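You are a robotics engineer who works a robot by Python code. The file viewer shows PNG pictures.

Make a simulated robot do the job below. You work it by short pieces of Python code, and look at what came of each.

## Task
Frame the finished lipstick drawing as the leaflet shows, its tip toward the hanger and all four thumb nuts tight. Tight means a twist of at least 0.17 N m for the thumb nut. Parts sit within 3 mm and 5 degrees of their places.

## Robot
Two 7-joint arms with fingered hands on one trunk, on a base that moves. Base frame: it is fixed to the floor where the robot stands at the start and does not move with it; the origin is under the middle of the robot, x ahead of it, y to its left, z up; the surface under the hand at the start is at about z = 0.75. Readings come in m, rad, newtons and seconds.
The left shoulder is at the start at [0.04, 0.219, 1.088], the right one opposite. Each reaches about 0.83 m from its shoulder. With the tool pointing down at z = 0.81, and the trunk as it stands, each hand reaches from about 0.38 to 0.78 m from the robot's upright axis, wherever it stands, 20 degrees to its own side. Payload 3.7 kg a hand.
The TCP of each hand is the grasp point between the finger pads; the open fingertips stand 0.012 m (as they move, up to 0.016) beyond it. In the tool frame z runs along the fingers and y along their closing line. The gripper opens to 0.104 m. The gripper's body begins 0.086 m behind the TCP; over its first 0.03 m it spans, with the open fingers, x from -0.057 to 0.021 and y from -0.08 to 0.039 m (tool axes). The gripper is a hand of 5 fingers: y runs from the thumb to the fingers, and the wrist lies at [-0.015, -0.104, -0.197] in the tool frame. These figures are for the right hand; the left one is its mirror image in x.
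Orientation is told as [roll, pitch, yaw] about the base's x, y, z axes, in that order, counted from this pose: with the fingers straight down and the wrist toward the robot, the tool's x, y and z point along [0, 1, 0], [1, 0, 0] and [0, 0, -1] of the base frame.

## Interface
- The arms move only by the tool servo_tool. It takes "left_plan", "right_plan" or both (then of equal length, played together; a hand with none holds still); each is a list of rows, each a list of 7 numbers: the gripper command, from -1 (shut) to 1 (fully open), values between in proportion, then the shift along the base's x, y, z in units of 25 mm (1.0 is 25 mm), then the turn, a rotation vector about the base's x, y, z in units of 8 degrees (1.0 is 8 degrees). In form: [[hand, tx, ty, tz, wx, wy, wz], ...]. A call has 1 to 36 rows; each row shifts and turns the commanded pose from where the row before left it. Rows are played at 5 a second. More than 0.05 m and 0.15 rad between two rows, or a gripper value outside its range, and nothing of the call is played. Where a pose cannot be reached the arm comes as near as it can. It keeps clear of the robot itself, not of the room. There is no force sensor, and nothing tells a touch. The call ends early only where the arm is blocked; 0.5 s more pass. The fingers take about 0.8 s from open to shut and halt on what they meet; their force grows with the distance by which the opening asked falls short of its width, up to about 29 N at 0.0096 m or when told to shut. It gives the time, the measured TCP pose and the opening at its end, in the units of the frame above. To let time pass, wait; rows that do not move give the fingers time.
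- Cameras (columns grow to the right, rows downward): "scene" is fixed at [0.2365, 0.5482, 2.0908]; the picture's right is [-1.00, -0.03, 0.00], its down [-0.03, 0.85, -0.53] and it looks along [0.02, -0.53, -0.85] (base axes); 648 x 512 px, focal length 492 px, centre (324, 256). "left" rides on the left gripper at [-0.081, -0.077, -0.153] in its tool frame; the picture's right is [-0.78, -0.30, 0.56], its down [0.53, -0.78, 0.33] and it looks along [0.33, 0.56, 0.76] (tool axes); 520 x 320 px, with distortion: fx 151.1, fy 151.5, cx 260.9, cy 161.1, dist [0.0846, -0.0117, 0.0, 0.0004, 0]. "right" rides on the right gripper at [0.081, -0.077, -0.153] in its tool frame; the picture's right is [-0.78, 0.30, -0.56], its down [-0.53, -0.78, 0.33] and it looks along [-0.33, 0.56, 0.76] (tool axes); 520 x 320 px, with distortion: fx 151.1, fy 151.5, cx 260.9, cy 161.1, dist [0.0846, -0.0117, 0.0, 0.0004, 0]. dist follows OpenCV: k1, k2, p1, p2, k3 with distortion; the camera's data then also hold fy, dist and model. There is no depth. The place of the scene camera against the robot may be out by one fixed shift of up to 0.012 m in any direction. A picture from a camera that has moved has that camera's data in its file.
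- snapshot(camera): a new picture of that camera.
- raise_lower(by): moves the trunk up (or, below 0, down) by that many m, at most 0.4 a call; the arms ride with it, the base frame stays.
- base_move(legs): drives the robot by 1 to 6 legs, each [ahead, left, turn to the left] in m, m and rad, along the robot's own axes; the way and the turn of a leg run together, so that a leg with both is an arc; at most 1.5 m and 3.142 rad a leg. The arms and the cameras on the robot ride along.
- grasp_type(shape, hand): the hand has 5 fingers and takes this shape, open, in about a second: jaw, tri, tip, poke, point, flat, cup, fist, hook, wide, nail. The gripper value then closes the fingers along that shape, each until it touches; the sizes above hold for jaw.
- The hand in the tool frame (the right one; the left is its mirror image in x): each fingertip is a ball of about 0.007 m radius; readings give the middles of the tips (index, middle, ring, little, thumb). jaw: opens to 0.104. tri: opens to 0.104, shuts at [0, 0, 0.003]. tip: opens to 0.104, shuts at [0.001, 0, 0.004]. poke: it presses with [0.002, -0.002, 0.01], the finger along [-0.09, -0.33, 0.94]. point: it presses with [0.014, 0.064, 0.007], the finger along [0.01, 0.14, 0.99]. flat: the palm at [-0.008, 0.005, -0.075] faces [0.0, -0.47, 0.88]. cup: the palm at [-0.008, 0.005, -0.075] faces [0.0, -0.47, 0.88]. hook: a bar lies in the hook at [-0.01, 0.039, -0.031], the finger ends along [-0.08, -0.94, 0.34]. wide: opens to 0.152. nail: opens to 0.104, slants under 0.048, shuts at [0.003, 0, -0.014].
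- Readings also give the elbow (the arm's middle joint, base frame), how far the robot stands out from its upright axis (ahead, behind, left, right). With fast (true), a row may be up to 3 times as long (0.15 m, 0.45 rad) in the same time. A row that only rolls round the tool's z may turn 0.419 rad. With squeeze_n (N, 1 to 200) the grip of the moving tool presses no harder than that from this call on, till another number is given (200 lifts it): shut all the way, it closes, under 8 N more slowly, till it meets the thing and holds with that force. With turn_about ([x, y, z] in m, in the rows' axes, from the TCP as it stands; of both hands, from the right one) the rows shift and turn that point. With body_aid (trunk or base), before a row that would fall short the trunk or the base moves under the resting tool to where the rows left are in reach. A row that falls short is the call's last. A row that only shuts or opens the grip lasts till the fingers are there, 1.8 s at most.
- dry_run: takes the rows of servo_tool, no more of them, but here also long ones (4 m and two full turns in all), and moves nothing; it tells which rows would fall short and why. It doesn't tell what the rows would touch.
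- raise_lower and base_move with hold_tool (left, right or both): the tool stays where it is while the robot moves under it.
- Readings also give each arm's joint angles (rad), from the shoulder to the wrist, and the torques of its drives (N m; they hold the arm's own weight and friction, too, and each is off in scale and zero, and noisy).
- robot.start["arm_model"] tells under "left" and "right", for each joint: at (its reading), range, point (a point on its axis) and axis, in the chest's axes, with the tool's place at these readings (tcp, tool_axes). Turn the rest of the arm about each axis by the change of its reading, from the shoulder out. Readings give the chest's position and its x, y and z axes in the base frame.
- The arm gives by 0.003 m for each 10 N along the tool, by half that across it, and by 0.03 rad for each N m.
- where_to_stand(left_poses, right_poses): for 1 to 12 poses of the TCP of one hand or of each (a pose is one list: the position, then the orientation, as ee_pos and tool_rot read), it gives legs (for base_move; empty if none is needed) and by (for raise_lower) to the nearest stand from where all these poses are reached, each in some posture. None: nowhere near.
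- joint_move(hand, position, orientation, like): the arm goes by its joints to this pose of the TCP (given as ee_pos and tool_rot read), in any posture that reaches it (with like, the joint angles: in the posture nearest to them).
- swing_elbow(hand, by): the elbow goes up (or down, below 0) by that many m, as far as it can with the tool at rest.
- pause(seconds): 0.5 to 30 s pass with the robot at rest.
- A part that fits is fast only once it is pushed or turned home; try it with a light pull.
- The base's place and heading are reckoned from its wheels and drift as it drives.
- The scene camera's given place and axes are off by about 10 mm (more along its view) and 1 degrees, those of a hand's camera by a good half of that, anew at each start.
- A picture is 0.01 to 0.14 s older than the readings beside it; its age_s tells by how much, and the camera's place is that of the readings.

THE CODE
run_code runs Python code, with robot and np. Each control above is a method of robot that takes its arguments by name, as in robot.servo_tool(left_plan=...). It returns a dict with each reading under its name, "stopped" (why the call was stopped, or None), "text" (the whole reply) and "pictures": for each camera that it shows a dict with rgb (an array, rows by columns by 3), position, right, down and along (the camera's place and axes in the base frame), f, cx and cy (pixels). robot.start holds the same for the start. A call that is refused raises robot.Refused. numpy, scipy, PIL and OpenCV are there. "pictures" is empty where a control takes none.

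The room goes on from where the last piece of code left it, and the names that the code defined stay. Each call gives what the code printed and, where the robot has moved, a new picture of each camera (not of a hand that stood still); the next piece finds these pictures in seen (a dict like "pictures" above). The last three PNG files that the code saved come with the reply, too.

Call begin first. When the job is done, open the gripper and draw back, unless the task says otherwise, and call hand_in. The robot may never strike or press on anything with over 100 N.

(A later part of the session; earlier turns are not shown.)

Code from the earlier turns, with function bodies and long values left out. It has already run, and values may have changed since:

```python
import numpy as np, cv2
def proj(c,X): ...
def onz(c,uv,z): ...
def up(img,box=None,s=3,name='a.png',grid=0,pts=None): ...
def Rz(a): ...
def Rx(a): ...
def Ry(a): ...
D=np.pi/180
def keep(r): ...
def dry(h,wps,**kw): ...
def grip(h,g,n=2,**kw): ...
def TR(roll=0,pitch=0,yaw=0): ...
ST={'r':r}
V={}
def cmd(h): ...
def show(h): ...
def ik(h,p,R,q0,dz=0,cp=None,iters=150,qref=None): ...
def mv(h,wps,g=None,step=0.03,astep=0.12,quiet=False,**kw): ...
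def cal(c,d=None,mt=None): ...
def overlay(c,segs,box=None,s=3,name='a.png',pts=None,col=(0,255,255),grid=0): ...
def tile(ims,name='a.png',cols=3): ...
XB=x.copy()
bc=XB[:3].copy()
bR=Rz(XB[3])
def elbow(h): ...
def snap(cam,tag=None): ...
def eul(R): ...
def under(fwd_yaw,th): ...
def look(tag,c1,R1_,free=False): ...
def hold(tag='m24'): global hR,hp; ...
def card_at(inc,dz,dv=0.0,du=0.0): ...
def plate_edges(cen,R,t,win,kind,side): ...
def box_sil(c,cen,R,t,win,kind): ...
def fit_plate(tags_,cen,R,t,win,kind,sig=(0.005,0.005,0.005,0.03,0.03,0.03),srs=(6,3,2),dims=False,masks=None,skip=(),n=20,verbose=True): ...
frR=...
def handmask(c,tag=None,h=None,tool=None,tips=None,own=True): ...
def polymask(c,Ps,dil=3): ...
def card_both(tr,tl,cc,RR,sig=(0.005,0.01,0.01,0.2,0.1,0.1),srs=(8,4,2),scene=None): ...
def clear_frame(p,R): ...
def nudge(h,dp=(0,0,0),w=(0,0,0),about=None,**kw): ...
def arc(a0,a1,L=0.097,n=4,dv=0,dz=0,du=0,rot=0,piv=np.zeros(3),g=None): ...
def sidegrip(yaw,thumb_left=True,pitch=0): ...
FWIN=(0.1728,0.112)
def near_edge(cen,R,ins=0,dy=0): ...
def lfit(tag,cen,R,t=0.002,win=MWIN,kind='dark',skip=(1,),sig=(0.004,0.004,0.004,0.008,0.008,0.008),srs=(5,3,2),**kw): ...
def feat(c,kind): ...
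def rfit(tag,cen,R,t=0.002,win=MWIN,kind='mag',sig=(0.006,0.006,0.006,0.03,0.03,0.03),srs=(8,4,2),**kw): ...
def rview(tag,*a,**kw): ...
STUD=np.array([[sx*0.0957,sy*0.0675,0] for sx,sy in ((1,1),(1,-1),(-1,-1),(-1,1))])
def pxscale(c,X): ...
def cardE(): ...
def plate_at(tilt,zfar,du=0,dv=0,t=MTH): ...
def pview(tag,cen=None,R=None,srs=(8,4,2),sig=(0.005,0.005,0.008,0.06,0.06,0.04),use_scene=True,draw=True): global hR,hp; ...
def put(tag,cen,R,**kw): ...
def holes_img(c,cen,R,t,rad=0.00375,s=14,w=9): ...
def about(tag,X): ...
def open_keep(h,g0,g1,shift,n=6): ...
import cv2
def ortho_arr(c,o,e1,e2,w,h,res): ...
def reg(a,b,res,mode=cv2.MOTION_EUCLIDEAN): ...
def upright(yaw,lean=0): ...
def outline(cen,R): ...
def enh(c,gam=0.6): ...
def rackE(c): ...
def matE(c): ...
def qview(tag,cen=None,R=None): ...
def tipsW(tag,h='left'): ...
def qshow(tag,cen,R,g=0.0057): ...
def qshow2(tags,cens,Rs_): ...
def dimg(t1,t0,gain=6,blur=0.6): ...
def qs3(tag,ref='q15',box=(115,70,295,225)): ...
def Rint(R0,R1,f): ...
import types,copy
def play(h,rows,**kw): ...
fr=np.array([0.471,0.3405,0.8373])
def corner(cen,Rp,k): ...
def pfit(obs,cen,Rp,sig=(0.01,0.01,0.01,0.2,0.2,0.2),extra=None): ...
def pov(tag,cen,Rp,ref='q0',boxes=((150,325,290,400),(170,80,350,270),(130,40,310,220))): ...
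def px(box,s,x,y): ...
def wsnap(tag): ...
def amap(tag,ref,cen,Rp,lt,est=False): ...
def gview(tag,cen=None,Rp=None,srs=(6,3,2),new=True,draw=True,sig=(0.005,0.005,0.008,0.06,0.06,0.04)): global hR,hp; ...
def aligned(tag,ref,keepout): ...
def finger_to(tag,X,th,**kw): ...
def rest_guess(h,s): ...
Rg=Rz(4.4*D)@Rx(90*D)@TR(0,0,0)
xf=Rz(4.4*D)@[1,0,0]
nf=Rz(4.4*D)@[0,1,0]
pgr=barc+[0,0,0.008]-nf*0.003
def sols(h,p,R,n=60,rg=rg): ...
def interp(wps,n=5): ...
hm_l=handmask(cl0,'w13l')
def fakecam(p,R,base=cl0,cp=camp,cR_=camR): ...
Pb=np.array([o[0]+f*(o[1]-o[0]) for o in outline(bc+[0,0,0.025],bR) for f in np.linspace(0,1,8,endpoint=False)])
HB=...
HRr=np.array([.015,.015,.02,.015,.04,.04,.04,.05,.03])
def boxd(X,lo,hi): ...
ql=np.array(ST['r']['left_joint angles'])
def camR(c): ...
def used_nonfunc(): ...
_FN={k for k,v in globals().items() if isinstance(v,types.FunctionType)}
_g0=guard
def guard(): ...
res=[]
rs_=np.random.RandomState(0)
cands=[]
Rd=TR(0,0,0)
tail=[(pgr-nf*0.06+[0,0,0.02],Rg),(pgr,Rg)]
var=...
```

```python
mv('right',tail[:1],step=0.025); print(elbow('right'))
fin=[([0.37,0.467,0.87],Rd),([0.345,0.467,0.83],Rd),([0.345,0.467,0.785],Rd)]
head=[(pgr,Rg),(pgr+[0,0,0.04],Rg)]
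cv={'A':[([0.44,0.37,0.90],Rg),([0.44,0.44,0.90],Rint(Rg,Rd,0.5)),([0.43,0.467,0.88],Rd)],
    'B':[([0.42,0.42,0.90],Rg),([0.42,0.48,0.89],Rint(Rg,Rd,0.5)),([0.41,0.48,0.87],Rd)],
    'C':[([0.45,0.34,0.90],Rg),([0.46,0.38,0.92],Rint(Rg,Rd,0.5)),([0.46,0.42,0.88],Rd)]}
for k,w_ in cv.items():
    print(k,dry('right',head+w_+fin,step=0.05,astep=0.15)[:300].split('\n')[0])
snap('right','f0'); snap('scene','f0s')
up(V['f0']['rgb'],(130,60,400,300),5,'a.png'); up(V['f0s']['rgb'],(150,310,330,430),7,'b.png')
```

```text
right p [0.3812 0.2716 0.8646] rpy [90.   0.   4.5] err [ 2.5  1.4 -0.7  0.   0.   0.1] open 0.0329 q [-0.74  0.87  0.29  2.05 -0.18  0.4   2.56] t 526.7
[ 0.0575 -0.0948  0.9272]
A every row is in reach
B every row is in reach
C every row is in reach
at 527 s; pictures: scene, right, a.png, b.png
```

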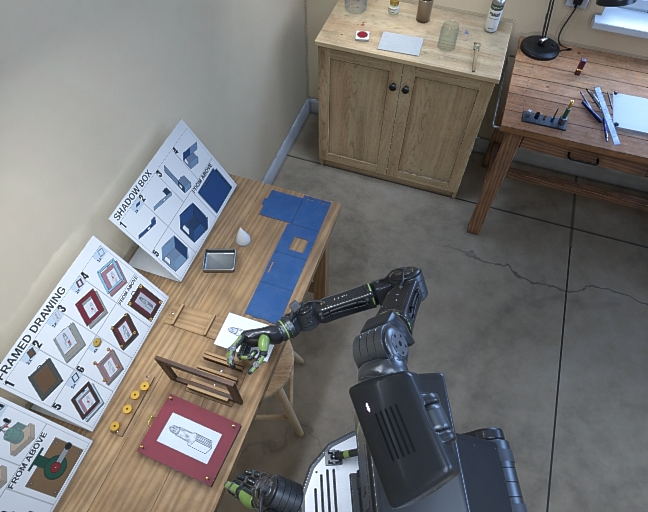

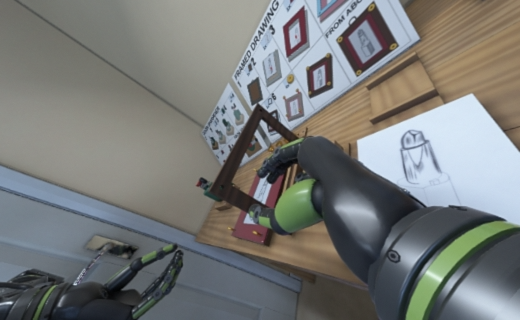

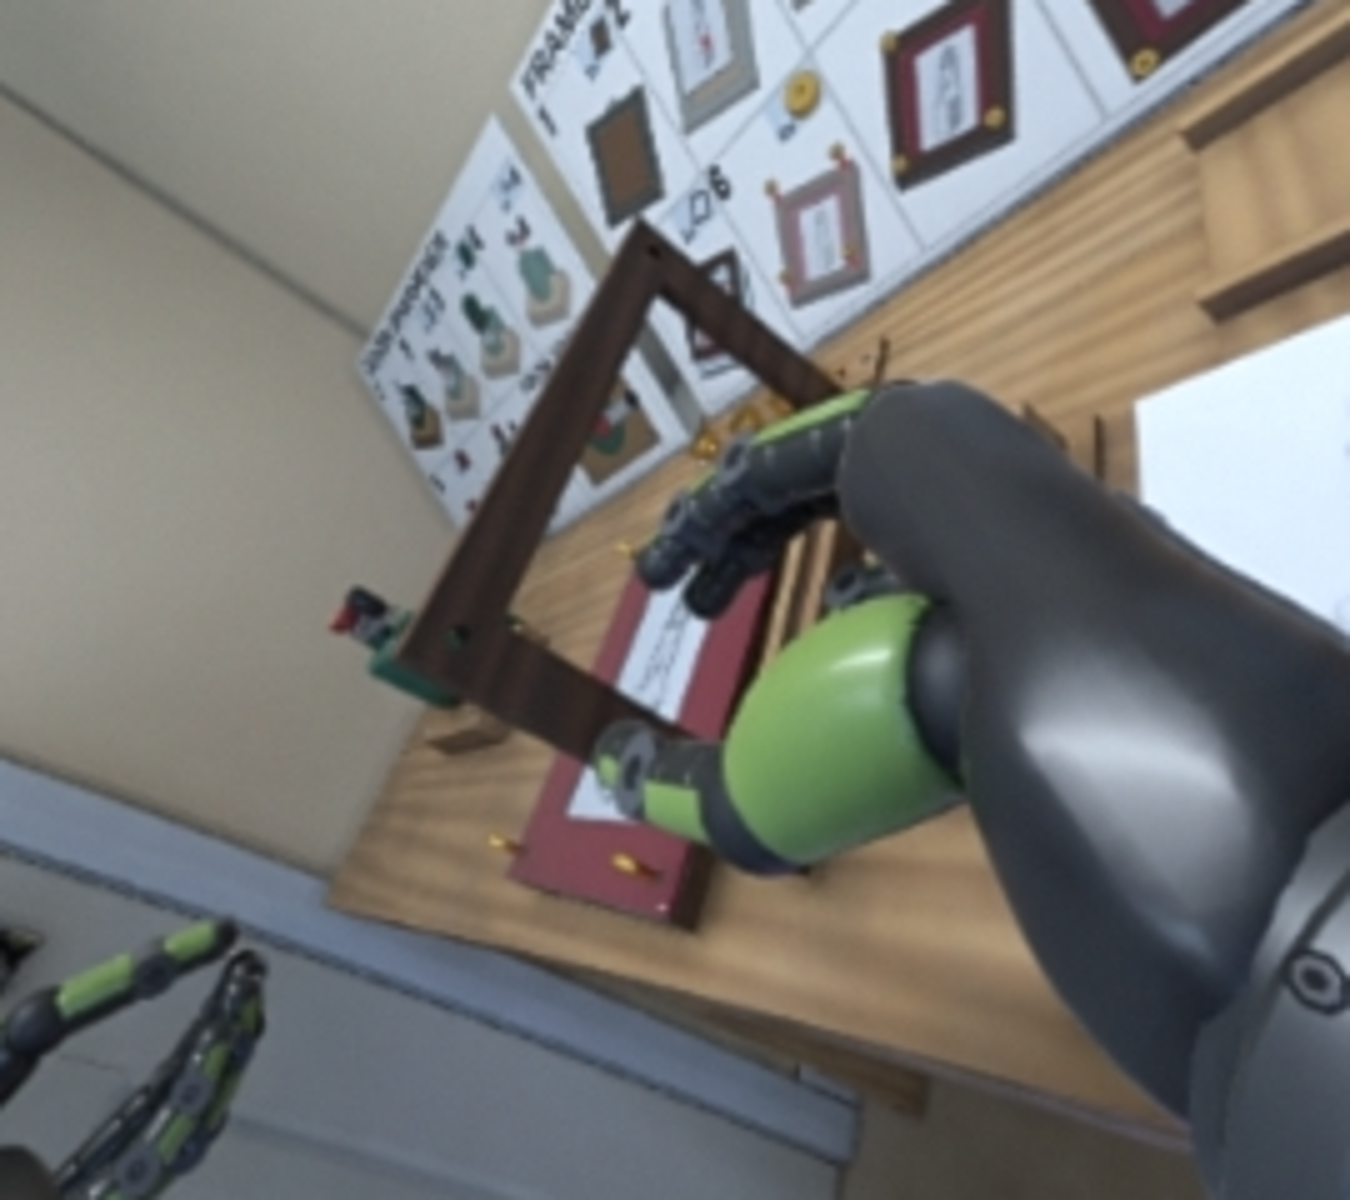

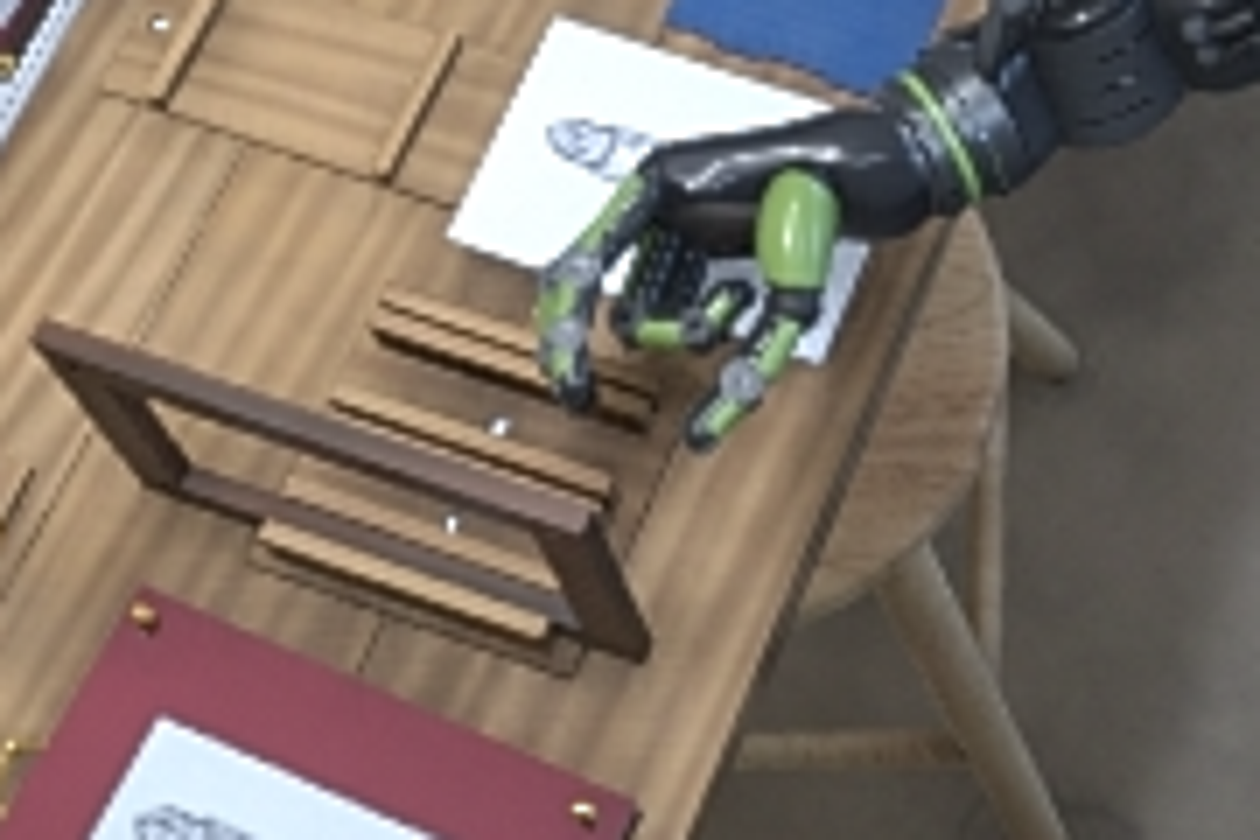

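```python
mv('right',[(pgr-nf*0.022+[-0.002,0,0.0],Rg)],step=0.012)
def fshow(tag,cenf=None,Rf=None):
    cenf=fr if cenf is None else cenf; Rf=frR if Rf is None else Rf
    snap('right',tag); snap('scene',tag+'s'); snap('left',tag+'l')
    c=cal(tag); cs1=cal(tag+'s'); t_=c['tool']; tips=t_[0]+np.array(ST['r']['right_fingertips'])[[0,1,4]]@t_[1].T
    print('tips in frame axes',np.round((tips-cenf)@Rf*1000,1).tolist())
    h_=((tips[2]-cenf)@Rf)[1]
    Q=[cenf+Rf@[x_,h_,z_] for x_,z_ in ((-XB[4]/2,0.0053),(-FWIN[0]/2,0.0053),(-FWIN[0]/2,-0.0053),(-XB[4]/2,-0.0053))]
    S=[(Q[i],Q[(i+1)%4]) for i in range(4)]
    a=overlay(enh(cs1,0.8),S,(212,355,262,405),16,None,pts=proj(cs1,tips)); a2=overlay(enh(cs1,0.8),[],(212,355,262,405),16,None)
    b=overlay(enh(c),S+[e[2:4] for e in box_sil(c,cenf,Rf,0.0106,FWIN,'')],(170,90,330,250),5,None,pts=proj(c,tips))
    cl1=cal(tag+'l'); uv=proj(cl1,tips[2])[0].astype(int)
    d=overlay(enh(cl1),S,(uv[0]-30,uv[1]-30,uv[0]+30,uv[1]+30),13,None,pts=proj(cl1,tips))
    tile([a,a2,b,d],'a.png',2)
fshow('f1')
```

```text
right p [0.3756 0.3077 0.8465] rpy [90.1 -0.1  4.5] err [ 1.8 -0.4  1.2  0.1 -0.1  0.1] open 0.0329 q [-0.62  0.82  0.13  2.05 -0.21  0.32  2.5 ] t 527.9
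tips in frame axes [[-74.7, 16.6, 20.9], [-75.3, -0.9, 21.0], [-124.0, 8.1, 21.4]]
at 528 s; pictures: scene, right, a.png
```

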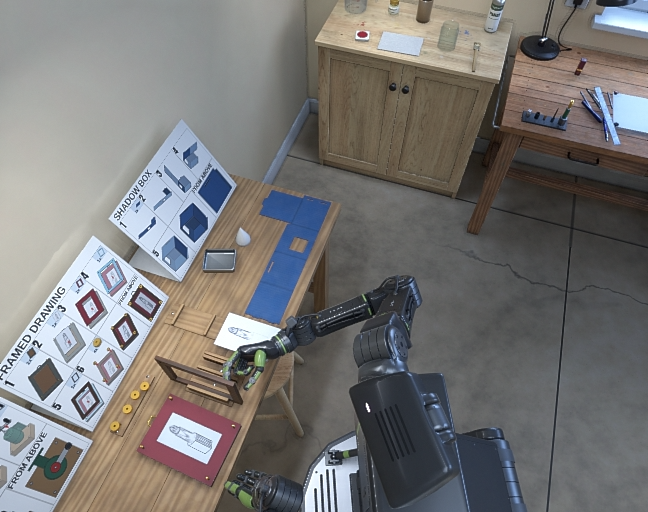

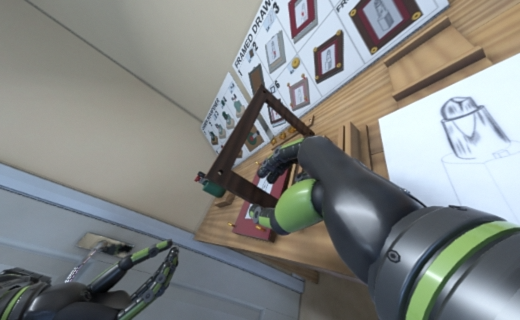

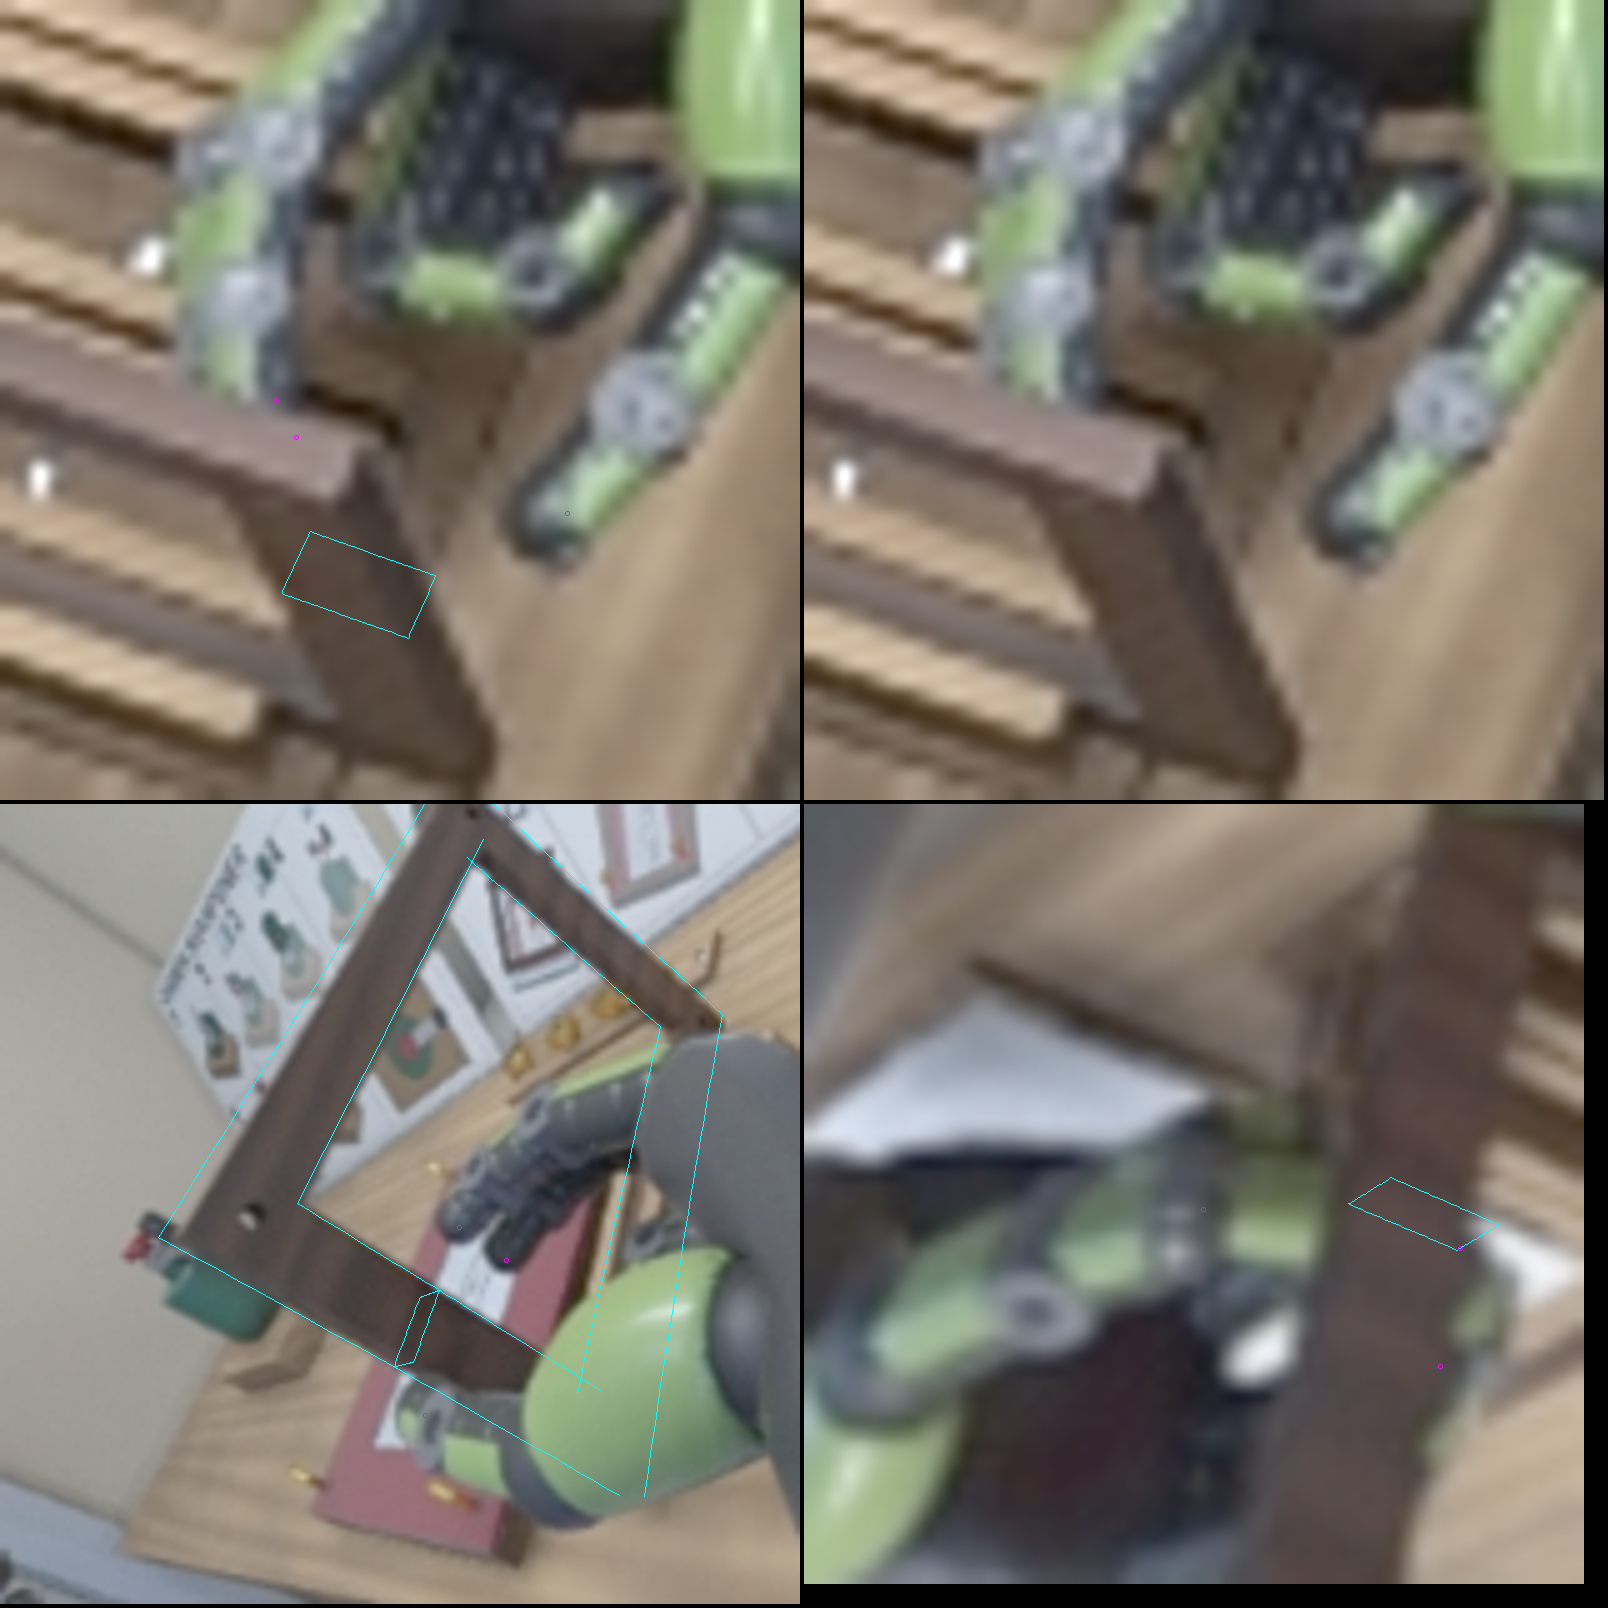

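```python
p,R=cmd('right')
mv('right',[(p+nf*0.0203,R)],step=0.004)
fshow('f2')
```

```text
right p [0.3734 0.3284 0.8469] rpy [90.1 -0.1  4.5] err [ 1.1  0.1  1.6  0.1 -0.1  0.1] open 0.0329 q [-0.56  0.81  0.06  2.07 -0.22  0.26  2.48] t 529.5
tips in frame axes [[-75.0, 16.8, 0.3], [-75.6, -0.7, 0.4], [-124.3, 8.3, 0.8]]
at 529 s; pictures: scene, right, a.png
```

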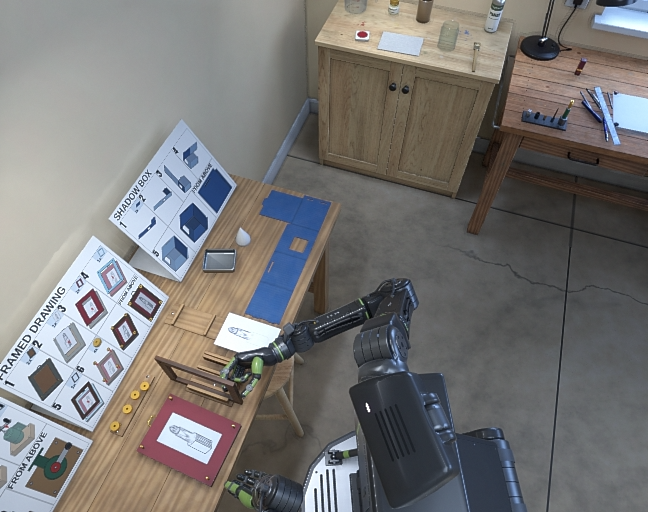

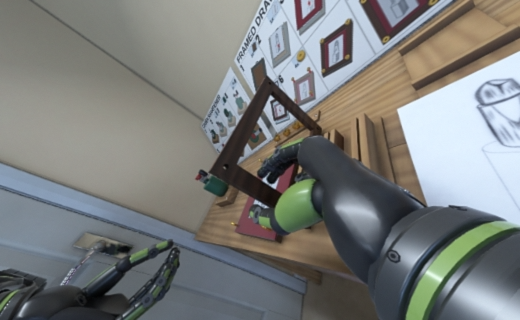

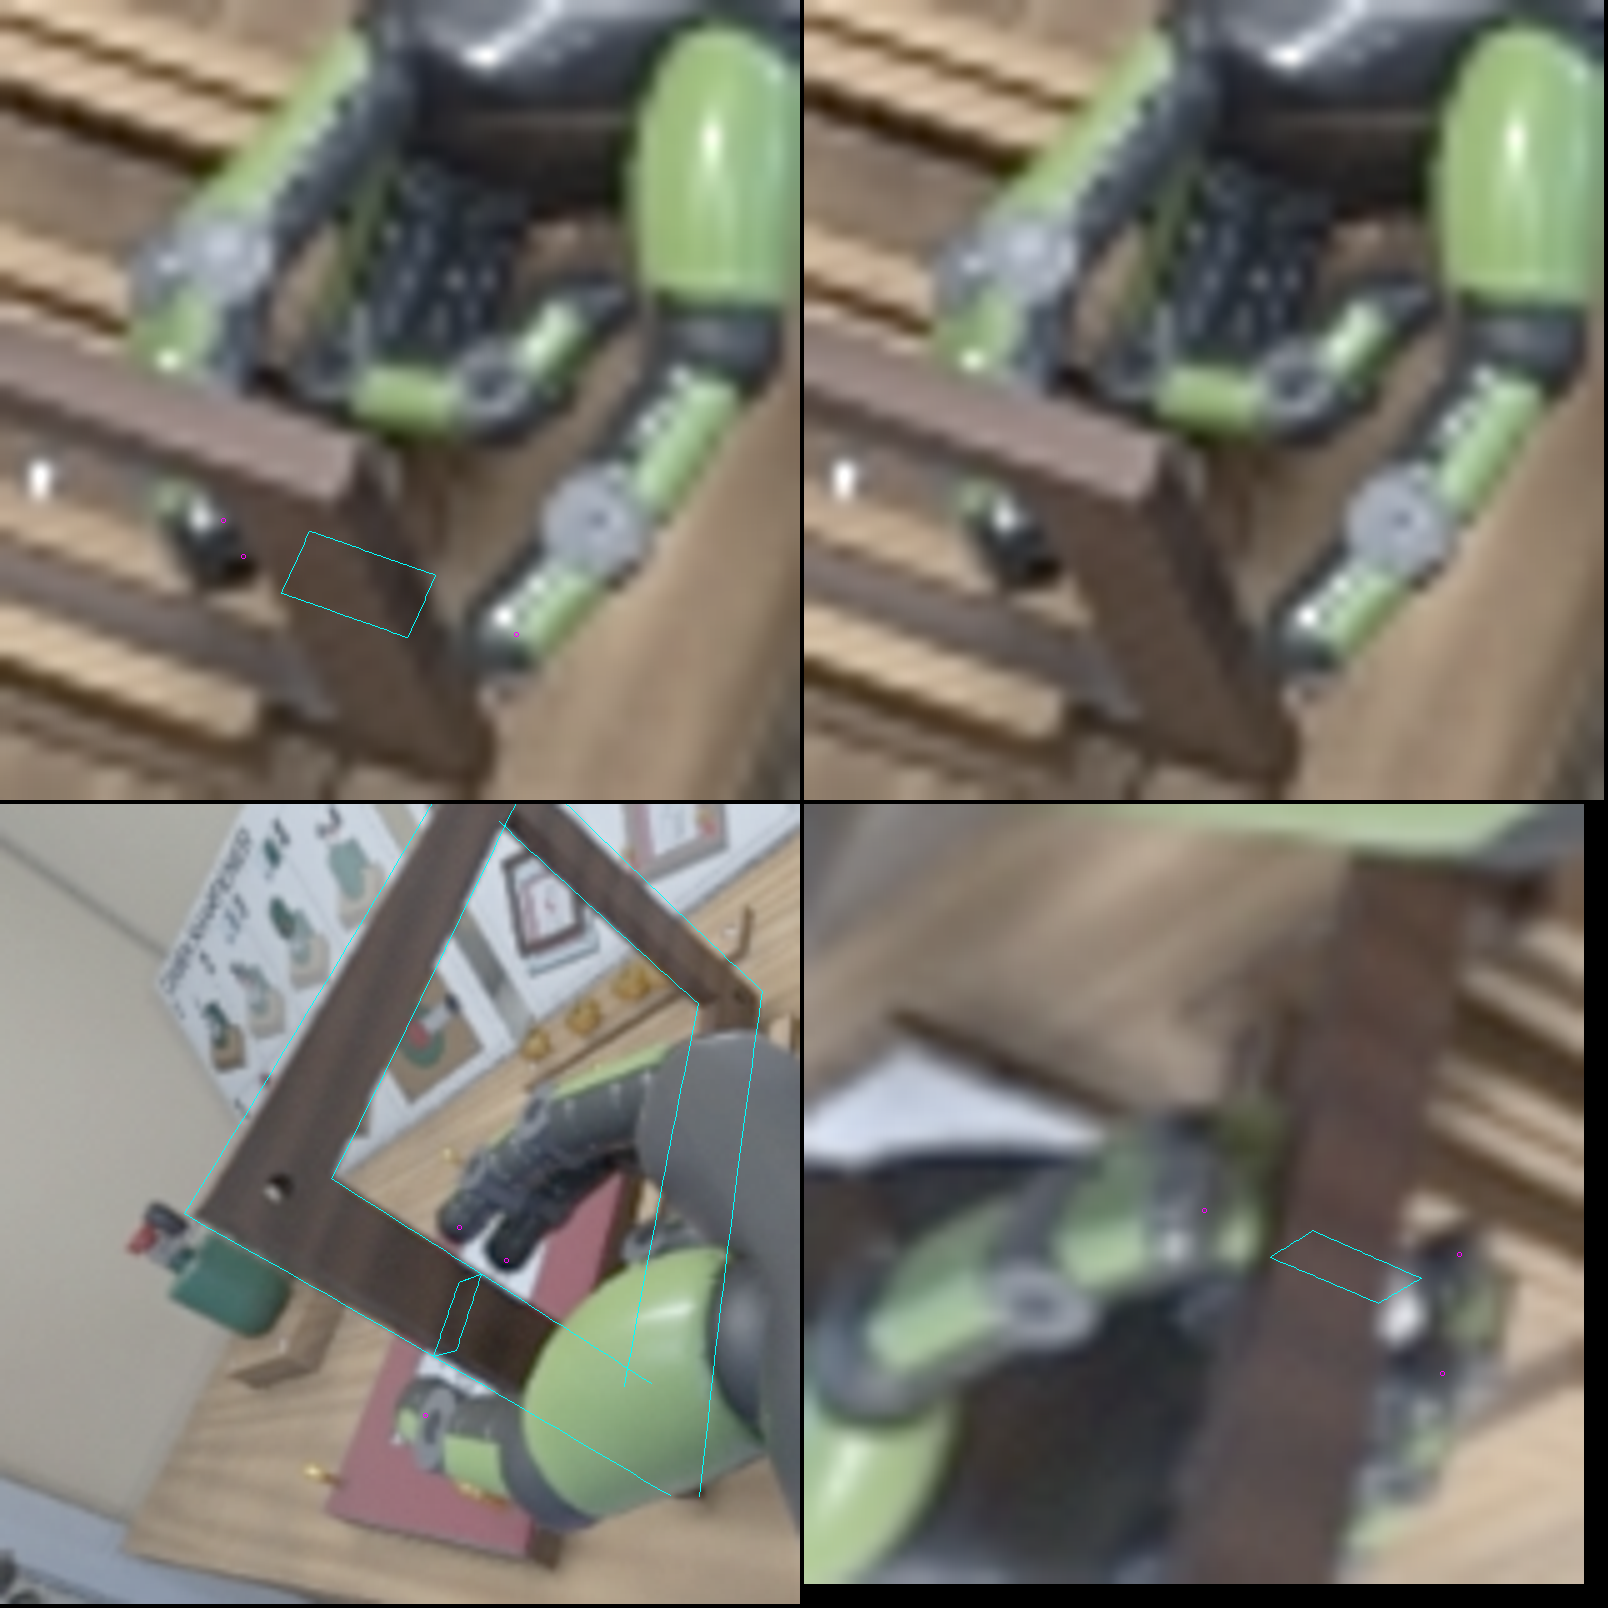

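```python
nudge('right',dp=-nf*0.001-xf*0.0005)
grip('right',-0.5,1); grip('right',-1,2,squeeze_n=200); print(ST['r']['right_fingertips'])
snap('right','f3'); snap('scene','f3s')
p,R=cmd('right')
mv('right',[(p+[0,0,0.011],R)],step=0.003); print(ST['r']['right_fingertips'])
fshow('f4',fr+[0,0,0.011])
def ffit(tag,cenf,Rf,sig=(0.004,0.004,0.004,0.03,0.03,0.03),srs=(5,3,2),scene=True):
    c=cal(tag); cs1=cal(tag+'s'); t_=c['tool']
    cs=[c]+([cs1] if scene else []); mk=[handmask(c,tag)]+([handmask(cs1,tag,'right',t_)] if scene else [])
    return fit_plate(cs,cenf,Rf,0.0106,FWIN,'dark',masks=mk,sig=sig,srs=srs,n=30)
for t_,dz in (('f3',0),('f4',0.011)):
    c1,R1=ffit(t_,fr+[0,0,dz],frR); print(t_,np.round(1000*(c1-fr),1),eul(frR.T@R1))
```

```text
right p [0.3725 0.327  0.8468] rpy [90.  -0.1  4.4] err [ 0.7 -0.3  1.5 -0.  -0.1  0. ] open 0.0252 q [-0.56  0.81  0.06  2.07 -0.22  0.26  2.48] t 531.2
right p [0.3723 0.3269 0.8469] rpy [90.  -0.1  4.4] err [ 0.4 -0.4  1.6 -0.  -0.1  0. ] open 0.0199 q [-0.56  0.81  0.06  2.07 -0.22  0.26  2.48] t 532.2
[[0.0073, 0.0176, 0.0034], [-0.0088, 0.0174, 0.0034], [-0.0241, -0.0049, -0.0649], [-0.0367, -0.0062, -0.0692], [-0.0005, -0.0136, 0.0017]]
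right p [0.3724 0.3272 0.8574] rpy [90.   0.3  4.4] err [ 0.5 -0.1  1.1 -0.   0.3 -0. ] open 0.0197 q [-0.58  0.84  0.08  2.11 -0.2   0.23  2.5 ] t 533.4
[[0.009, 0.018, 0.0039], [-0.0088, 0.0167, 0.0028], [-0.0241, -0.0049, -0.0649], [-0.0367, -0.0062, -0.0692], [0.0023, -0.0137, 0.0019]]
tips in frame axes [[-81.6, 17.4, 1.7], [-82.9, -0.4, 2.8], [-113.3, 10.7, 3.7]]
  fit n 305 inl 0.80 med 0.37 sd [0.1 0.1 0.1 1.5 1.8 1.1] 
f3 [ 1.3  0.7 -2.4] [-0.75  0.28 -0.51]
  fit n 309 inl 0.78 med 0.39 sd [0.1 0.1 0.1 1.5 1.6 1.1] 
f4 [-0.2  0.6  3.5] [-0.02  0.64 -3.51]
at 533 s; pictures: scene, right, a.png
```

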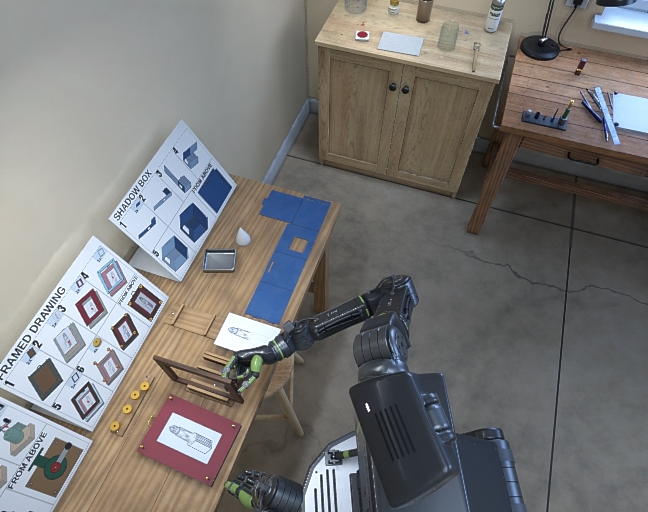

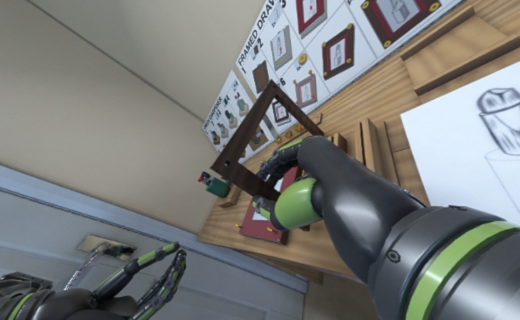

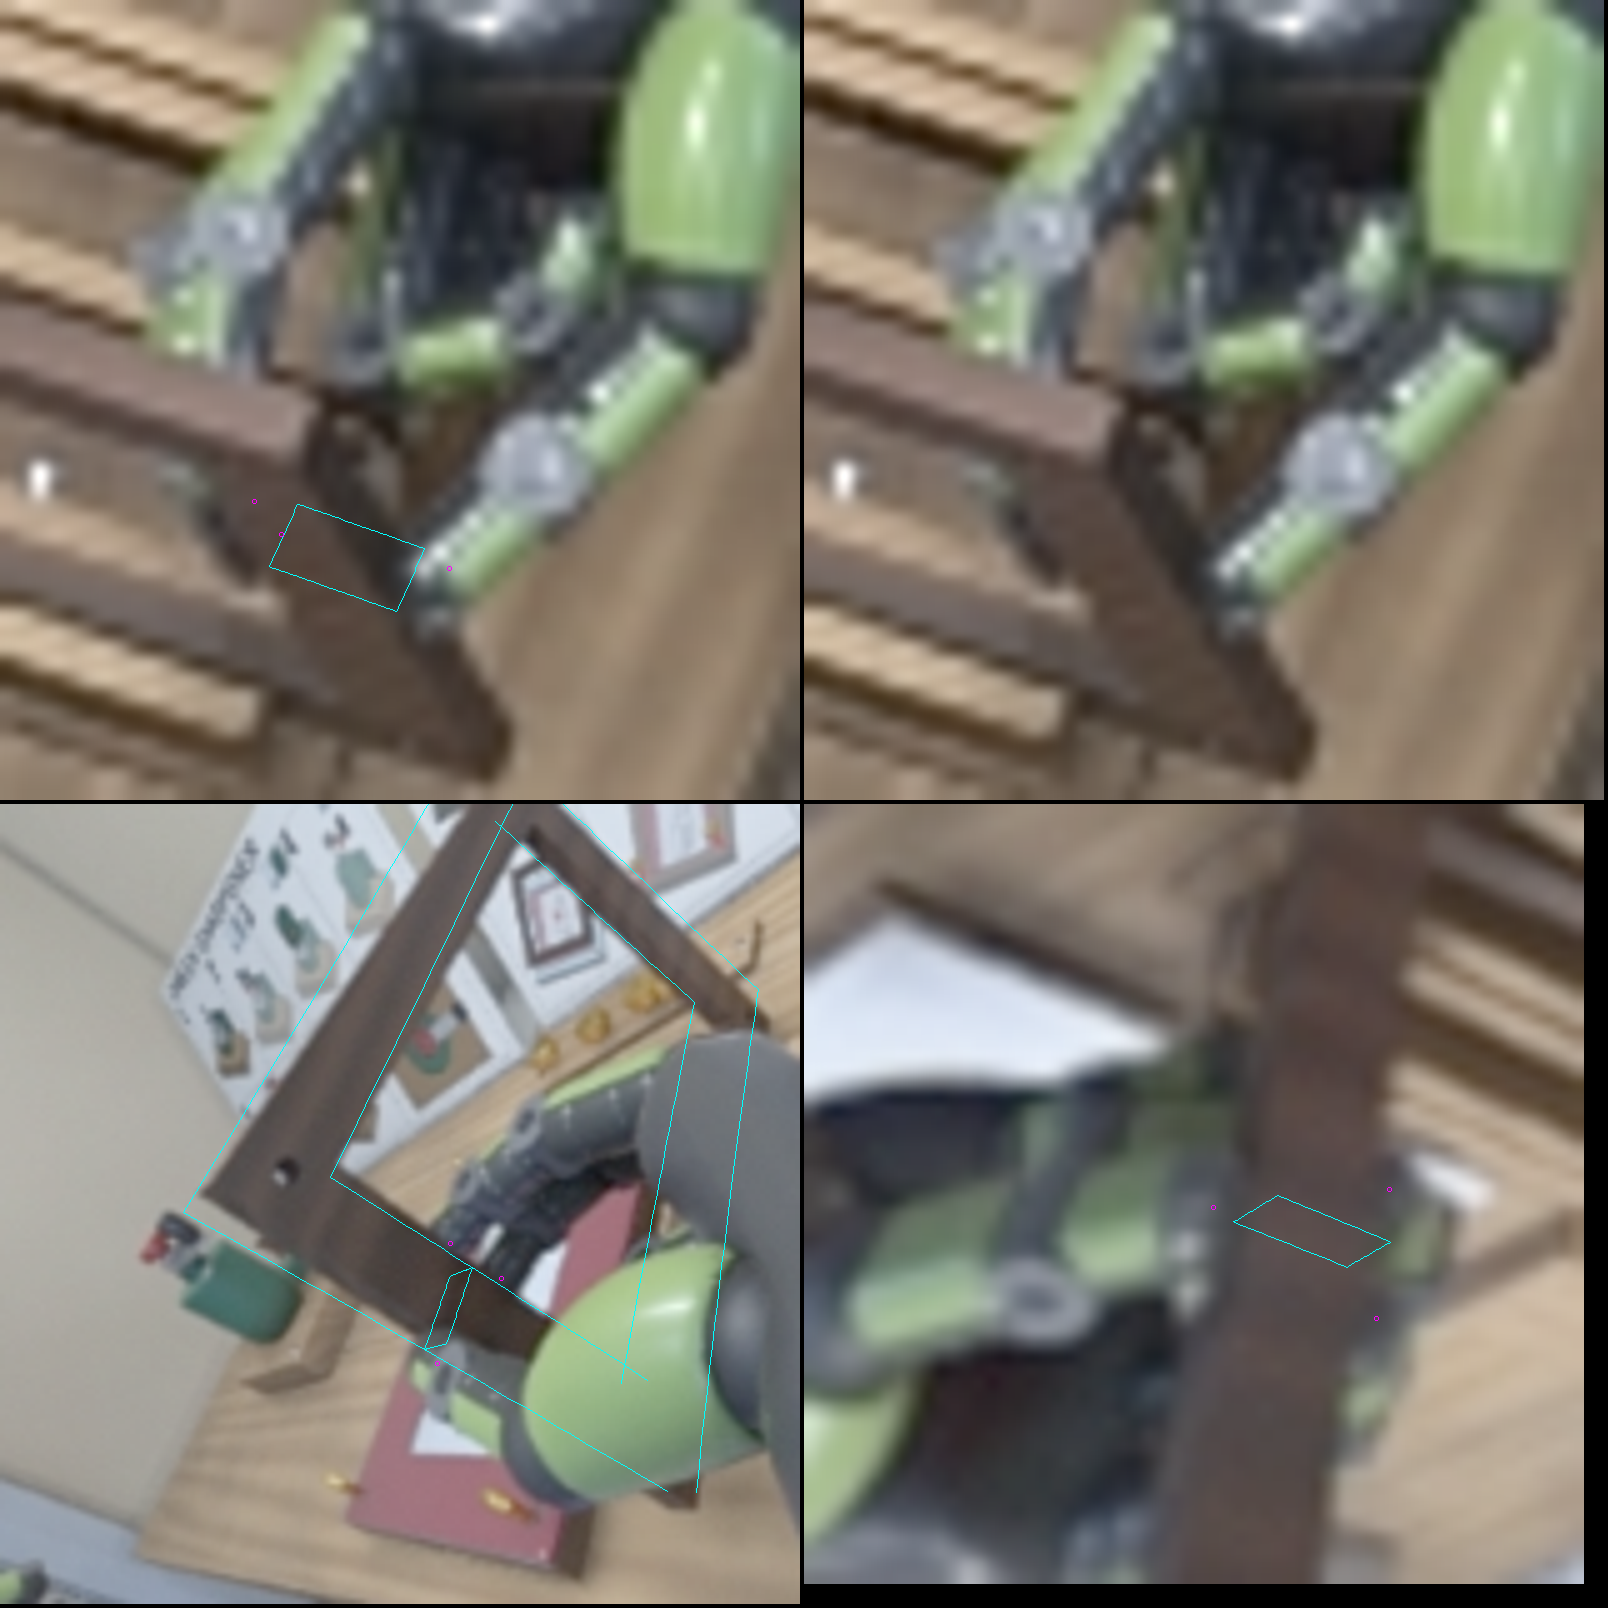

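```python
nudge('right',dp=(0,0,0.006),w=(0,-2,0)); show('right'); print(ST['r']['right_fingertips'])
snap('right','f5'); snap('scene','f5s')
c1,R1=ffit('f5',fr+[0,0,0.013],frR@Rz(-1.5*D)); print(np.round(1000*(c1-fr),1),eul(frR.T@R1))
keep(robot.pause(seconds=2)); print(ST['r']['right_fingertips'])
snap('right','f6'); snap('scene','f6s')
c1,R1=ffit('f6',c1,R1); print(np.round(1000*(c1-fr),1),eul(frR.T@R1))
overlay(enh(cal('f6')),[e[2:4] for e in box_sil(cal('f6'),c1,R1,0.0106,FWIN,'')],(170,60,350,250),5,'a.png')
```

```text
right p [0.3722 0.3266 0.8636] rpy [90.  -2.   4.3] err [ 0.3 -0.7  1.3  0.1 -0.  -0.1] open 0.0197 q [-0.58  0.82  0.1   2.11 -0.22  0.25  2.47] t 534.0
[[0.009, 0.018, 0.0039], [-0.0088, 0.0167, 0.0028], [-0.0241, -0.0049, -0.0649], [-0.0367, -0.0062, -0.0692], [0.0023, -0.0137, 0.0019]]
  fit n 307 inl 0.85 med 0.40 sd [0.1 0.1 0.1 1.4 1.7 1. ] 
[ 0.3  1.  13.6] [-0.51  0.36 -2.38]
[[0.007, 0.0174, 0.0039], [-0.0102, 0.0164, 0.003], [-0.0244, -0.0043, -0.0653], [-0.0367, -0.0062, -0.0692], [0.0001, -0.0131, 0.002]]
  fit n 304 inl 0.84 med 0.39 sd [0.1 0.1 0.1 1.4 1.7 1.1] 
[ 0.3  0.8 10.4] [-0.45  0.34 -3.51]
at 536 s; pictures: scene, right, a.png
```

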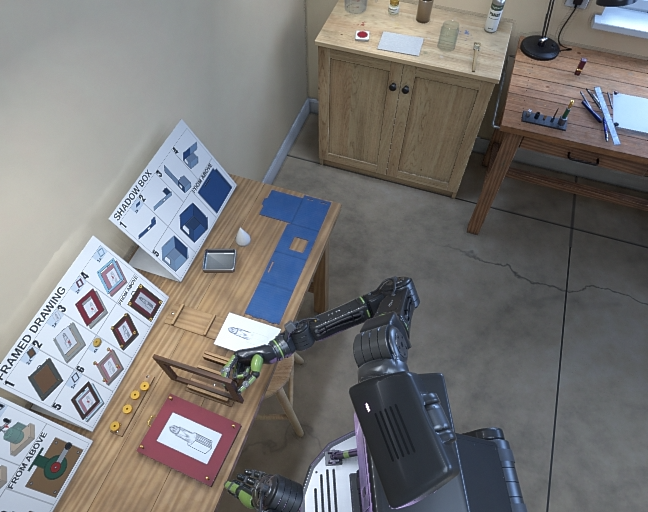

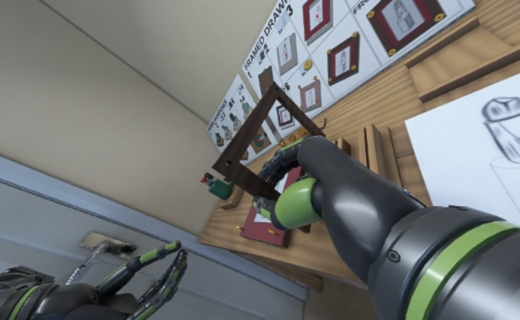

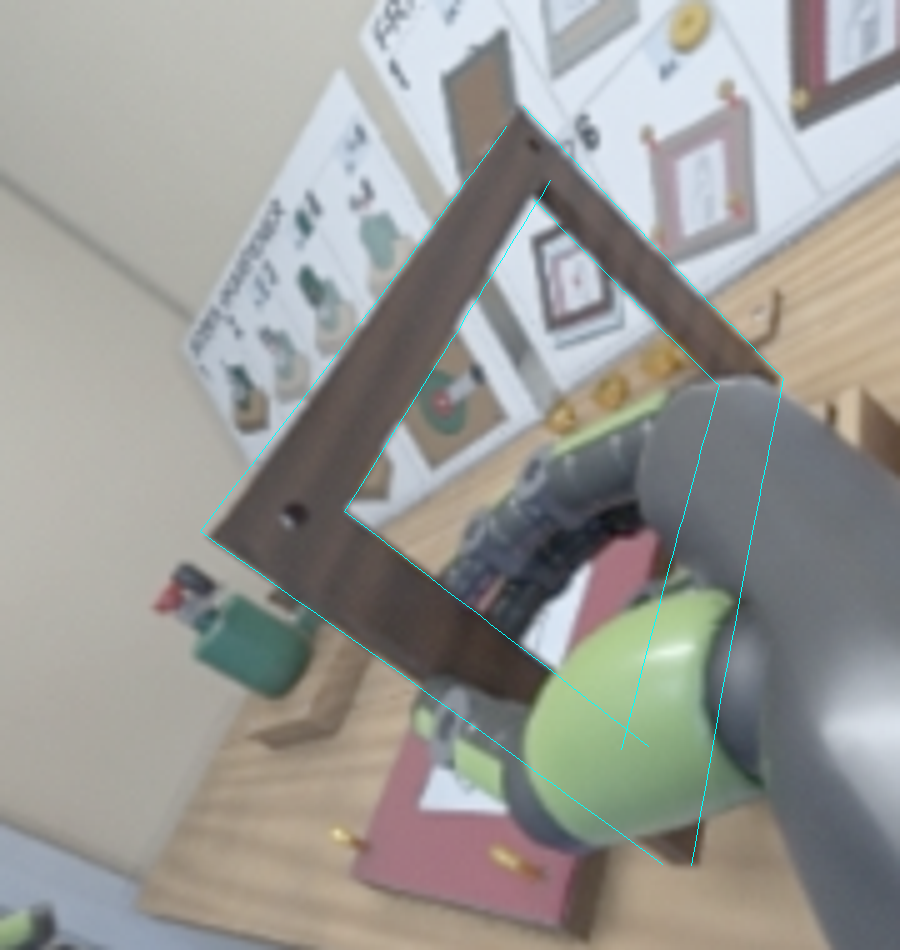

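```python
t_=cal('f6')['tool']; hp,hR=t_[1].T@(c1-t_[0]),t_[1].T@R1
print(hp,np.round(hR,3))
p,R=cmd('right')
Rlev=Ry(-6*D)@Rd
wc=[(p+[0,0,0.045],R),([0.43,0.36,0.92],R),([0.44,0.44,0.92],Rint(R,Rlev,0.5)),([0.43,0.467,0.89],Rlev)]
print(dry('right',wc))
mv('right',wc,step=0.022,astep=0.12); print(elbow('right'),ST['r']['right_fingertips'])
snap('right','f7'); snap('scene','f7s')
t_=cal('f7')['tool']; c1,R1=t_[0]+t_[1]@hp,t_[1]@hR
c1,R1=ffit('f7',c1,R1,sig=(0.006,0.006,0.01,0.1,0.1,0.1),srs=(12,6,3,2))
print(c1,np.round(R1,3))
overlay(enh(cal('f7')),[e[2:4] for e in box_sil(cal('f7'),c1,R1,0.0106,FWIN,'')],(100,40,380,280),4,'a.png')
overlay(enh(cal('f7s'),0.8),[e[2:4] for e in box_sil(cal('f7s'),c1,R1,0.0106,FWIN,'')],(90,340,280,500),5,'b.png')
```

```text
[-0.0187  0.0994  0.0069] [[-0.098  0.995  0.008]
 [ 0.995  0.098  0.008]
 [ 0.008  0.009 -1.   ]]
every row is in reach
right fingertips at the last pose, as now bent (base frame): [[0.59, 0.277, 0.888], [0.583, 0.261, 0.889], [0.552, 0.258, 0.955], [0.545, 0.247, 0.96], [0.558, 0.282, 0.887]]
right p [0.4308 0.4659 0.8894] rpy [ 0.1 -5.8  0.1] err [ 0.8 -1.1 -0.6  0.1  0.2  0.1] open 0.0194 q [ 1.31  0.55 -1.3   1.99  0.64 -1.92  1.64] t 541.4
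[0.3669 0.1702 1.0211] [[0.0083, 0.0168, 0.0042], [-0.0085, 0.018, 0.0035], [-0.0244, -0.0043, -0.0653], [-0.0367, -0.0062, -0.0692], [0.0002, -0.0139, 0.0009]]
  fit n 287 inl 0.85 med 0.20 sd [0.2 0.1 0.3 2.5 1.6 1.4] 
[0.5294 0.4609 0.89  ] [[ 1.    -0.022 -0.002]
 [ 0.022  0.999 -0.023]
 [ 0.003  0.023  1.   ]]
at 541 s; pictures: scene, right, a.png, b.png
```

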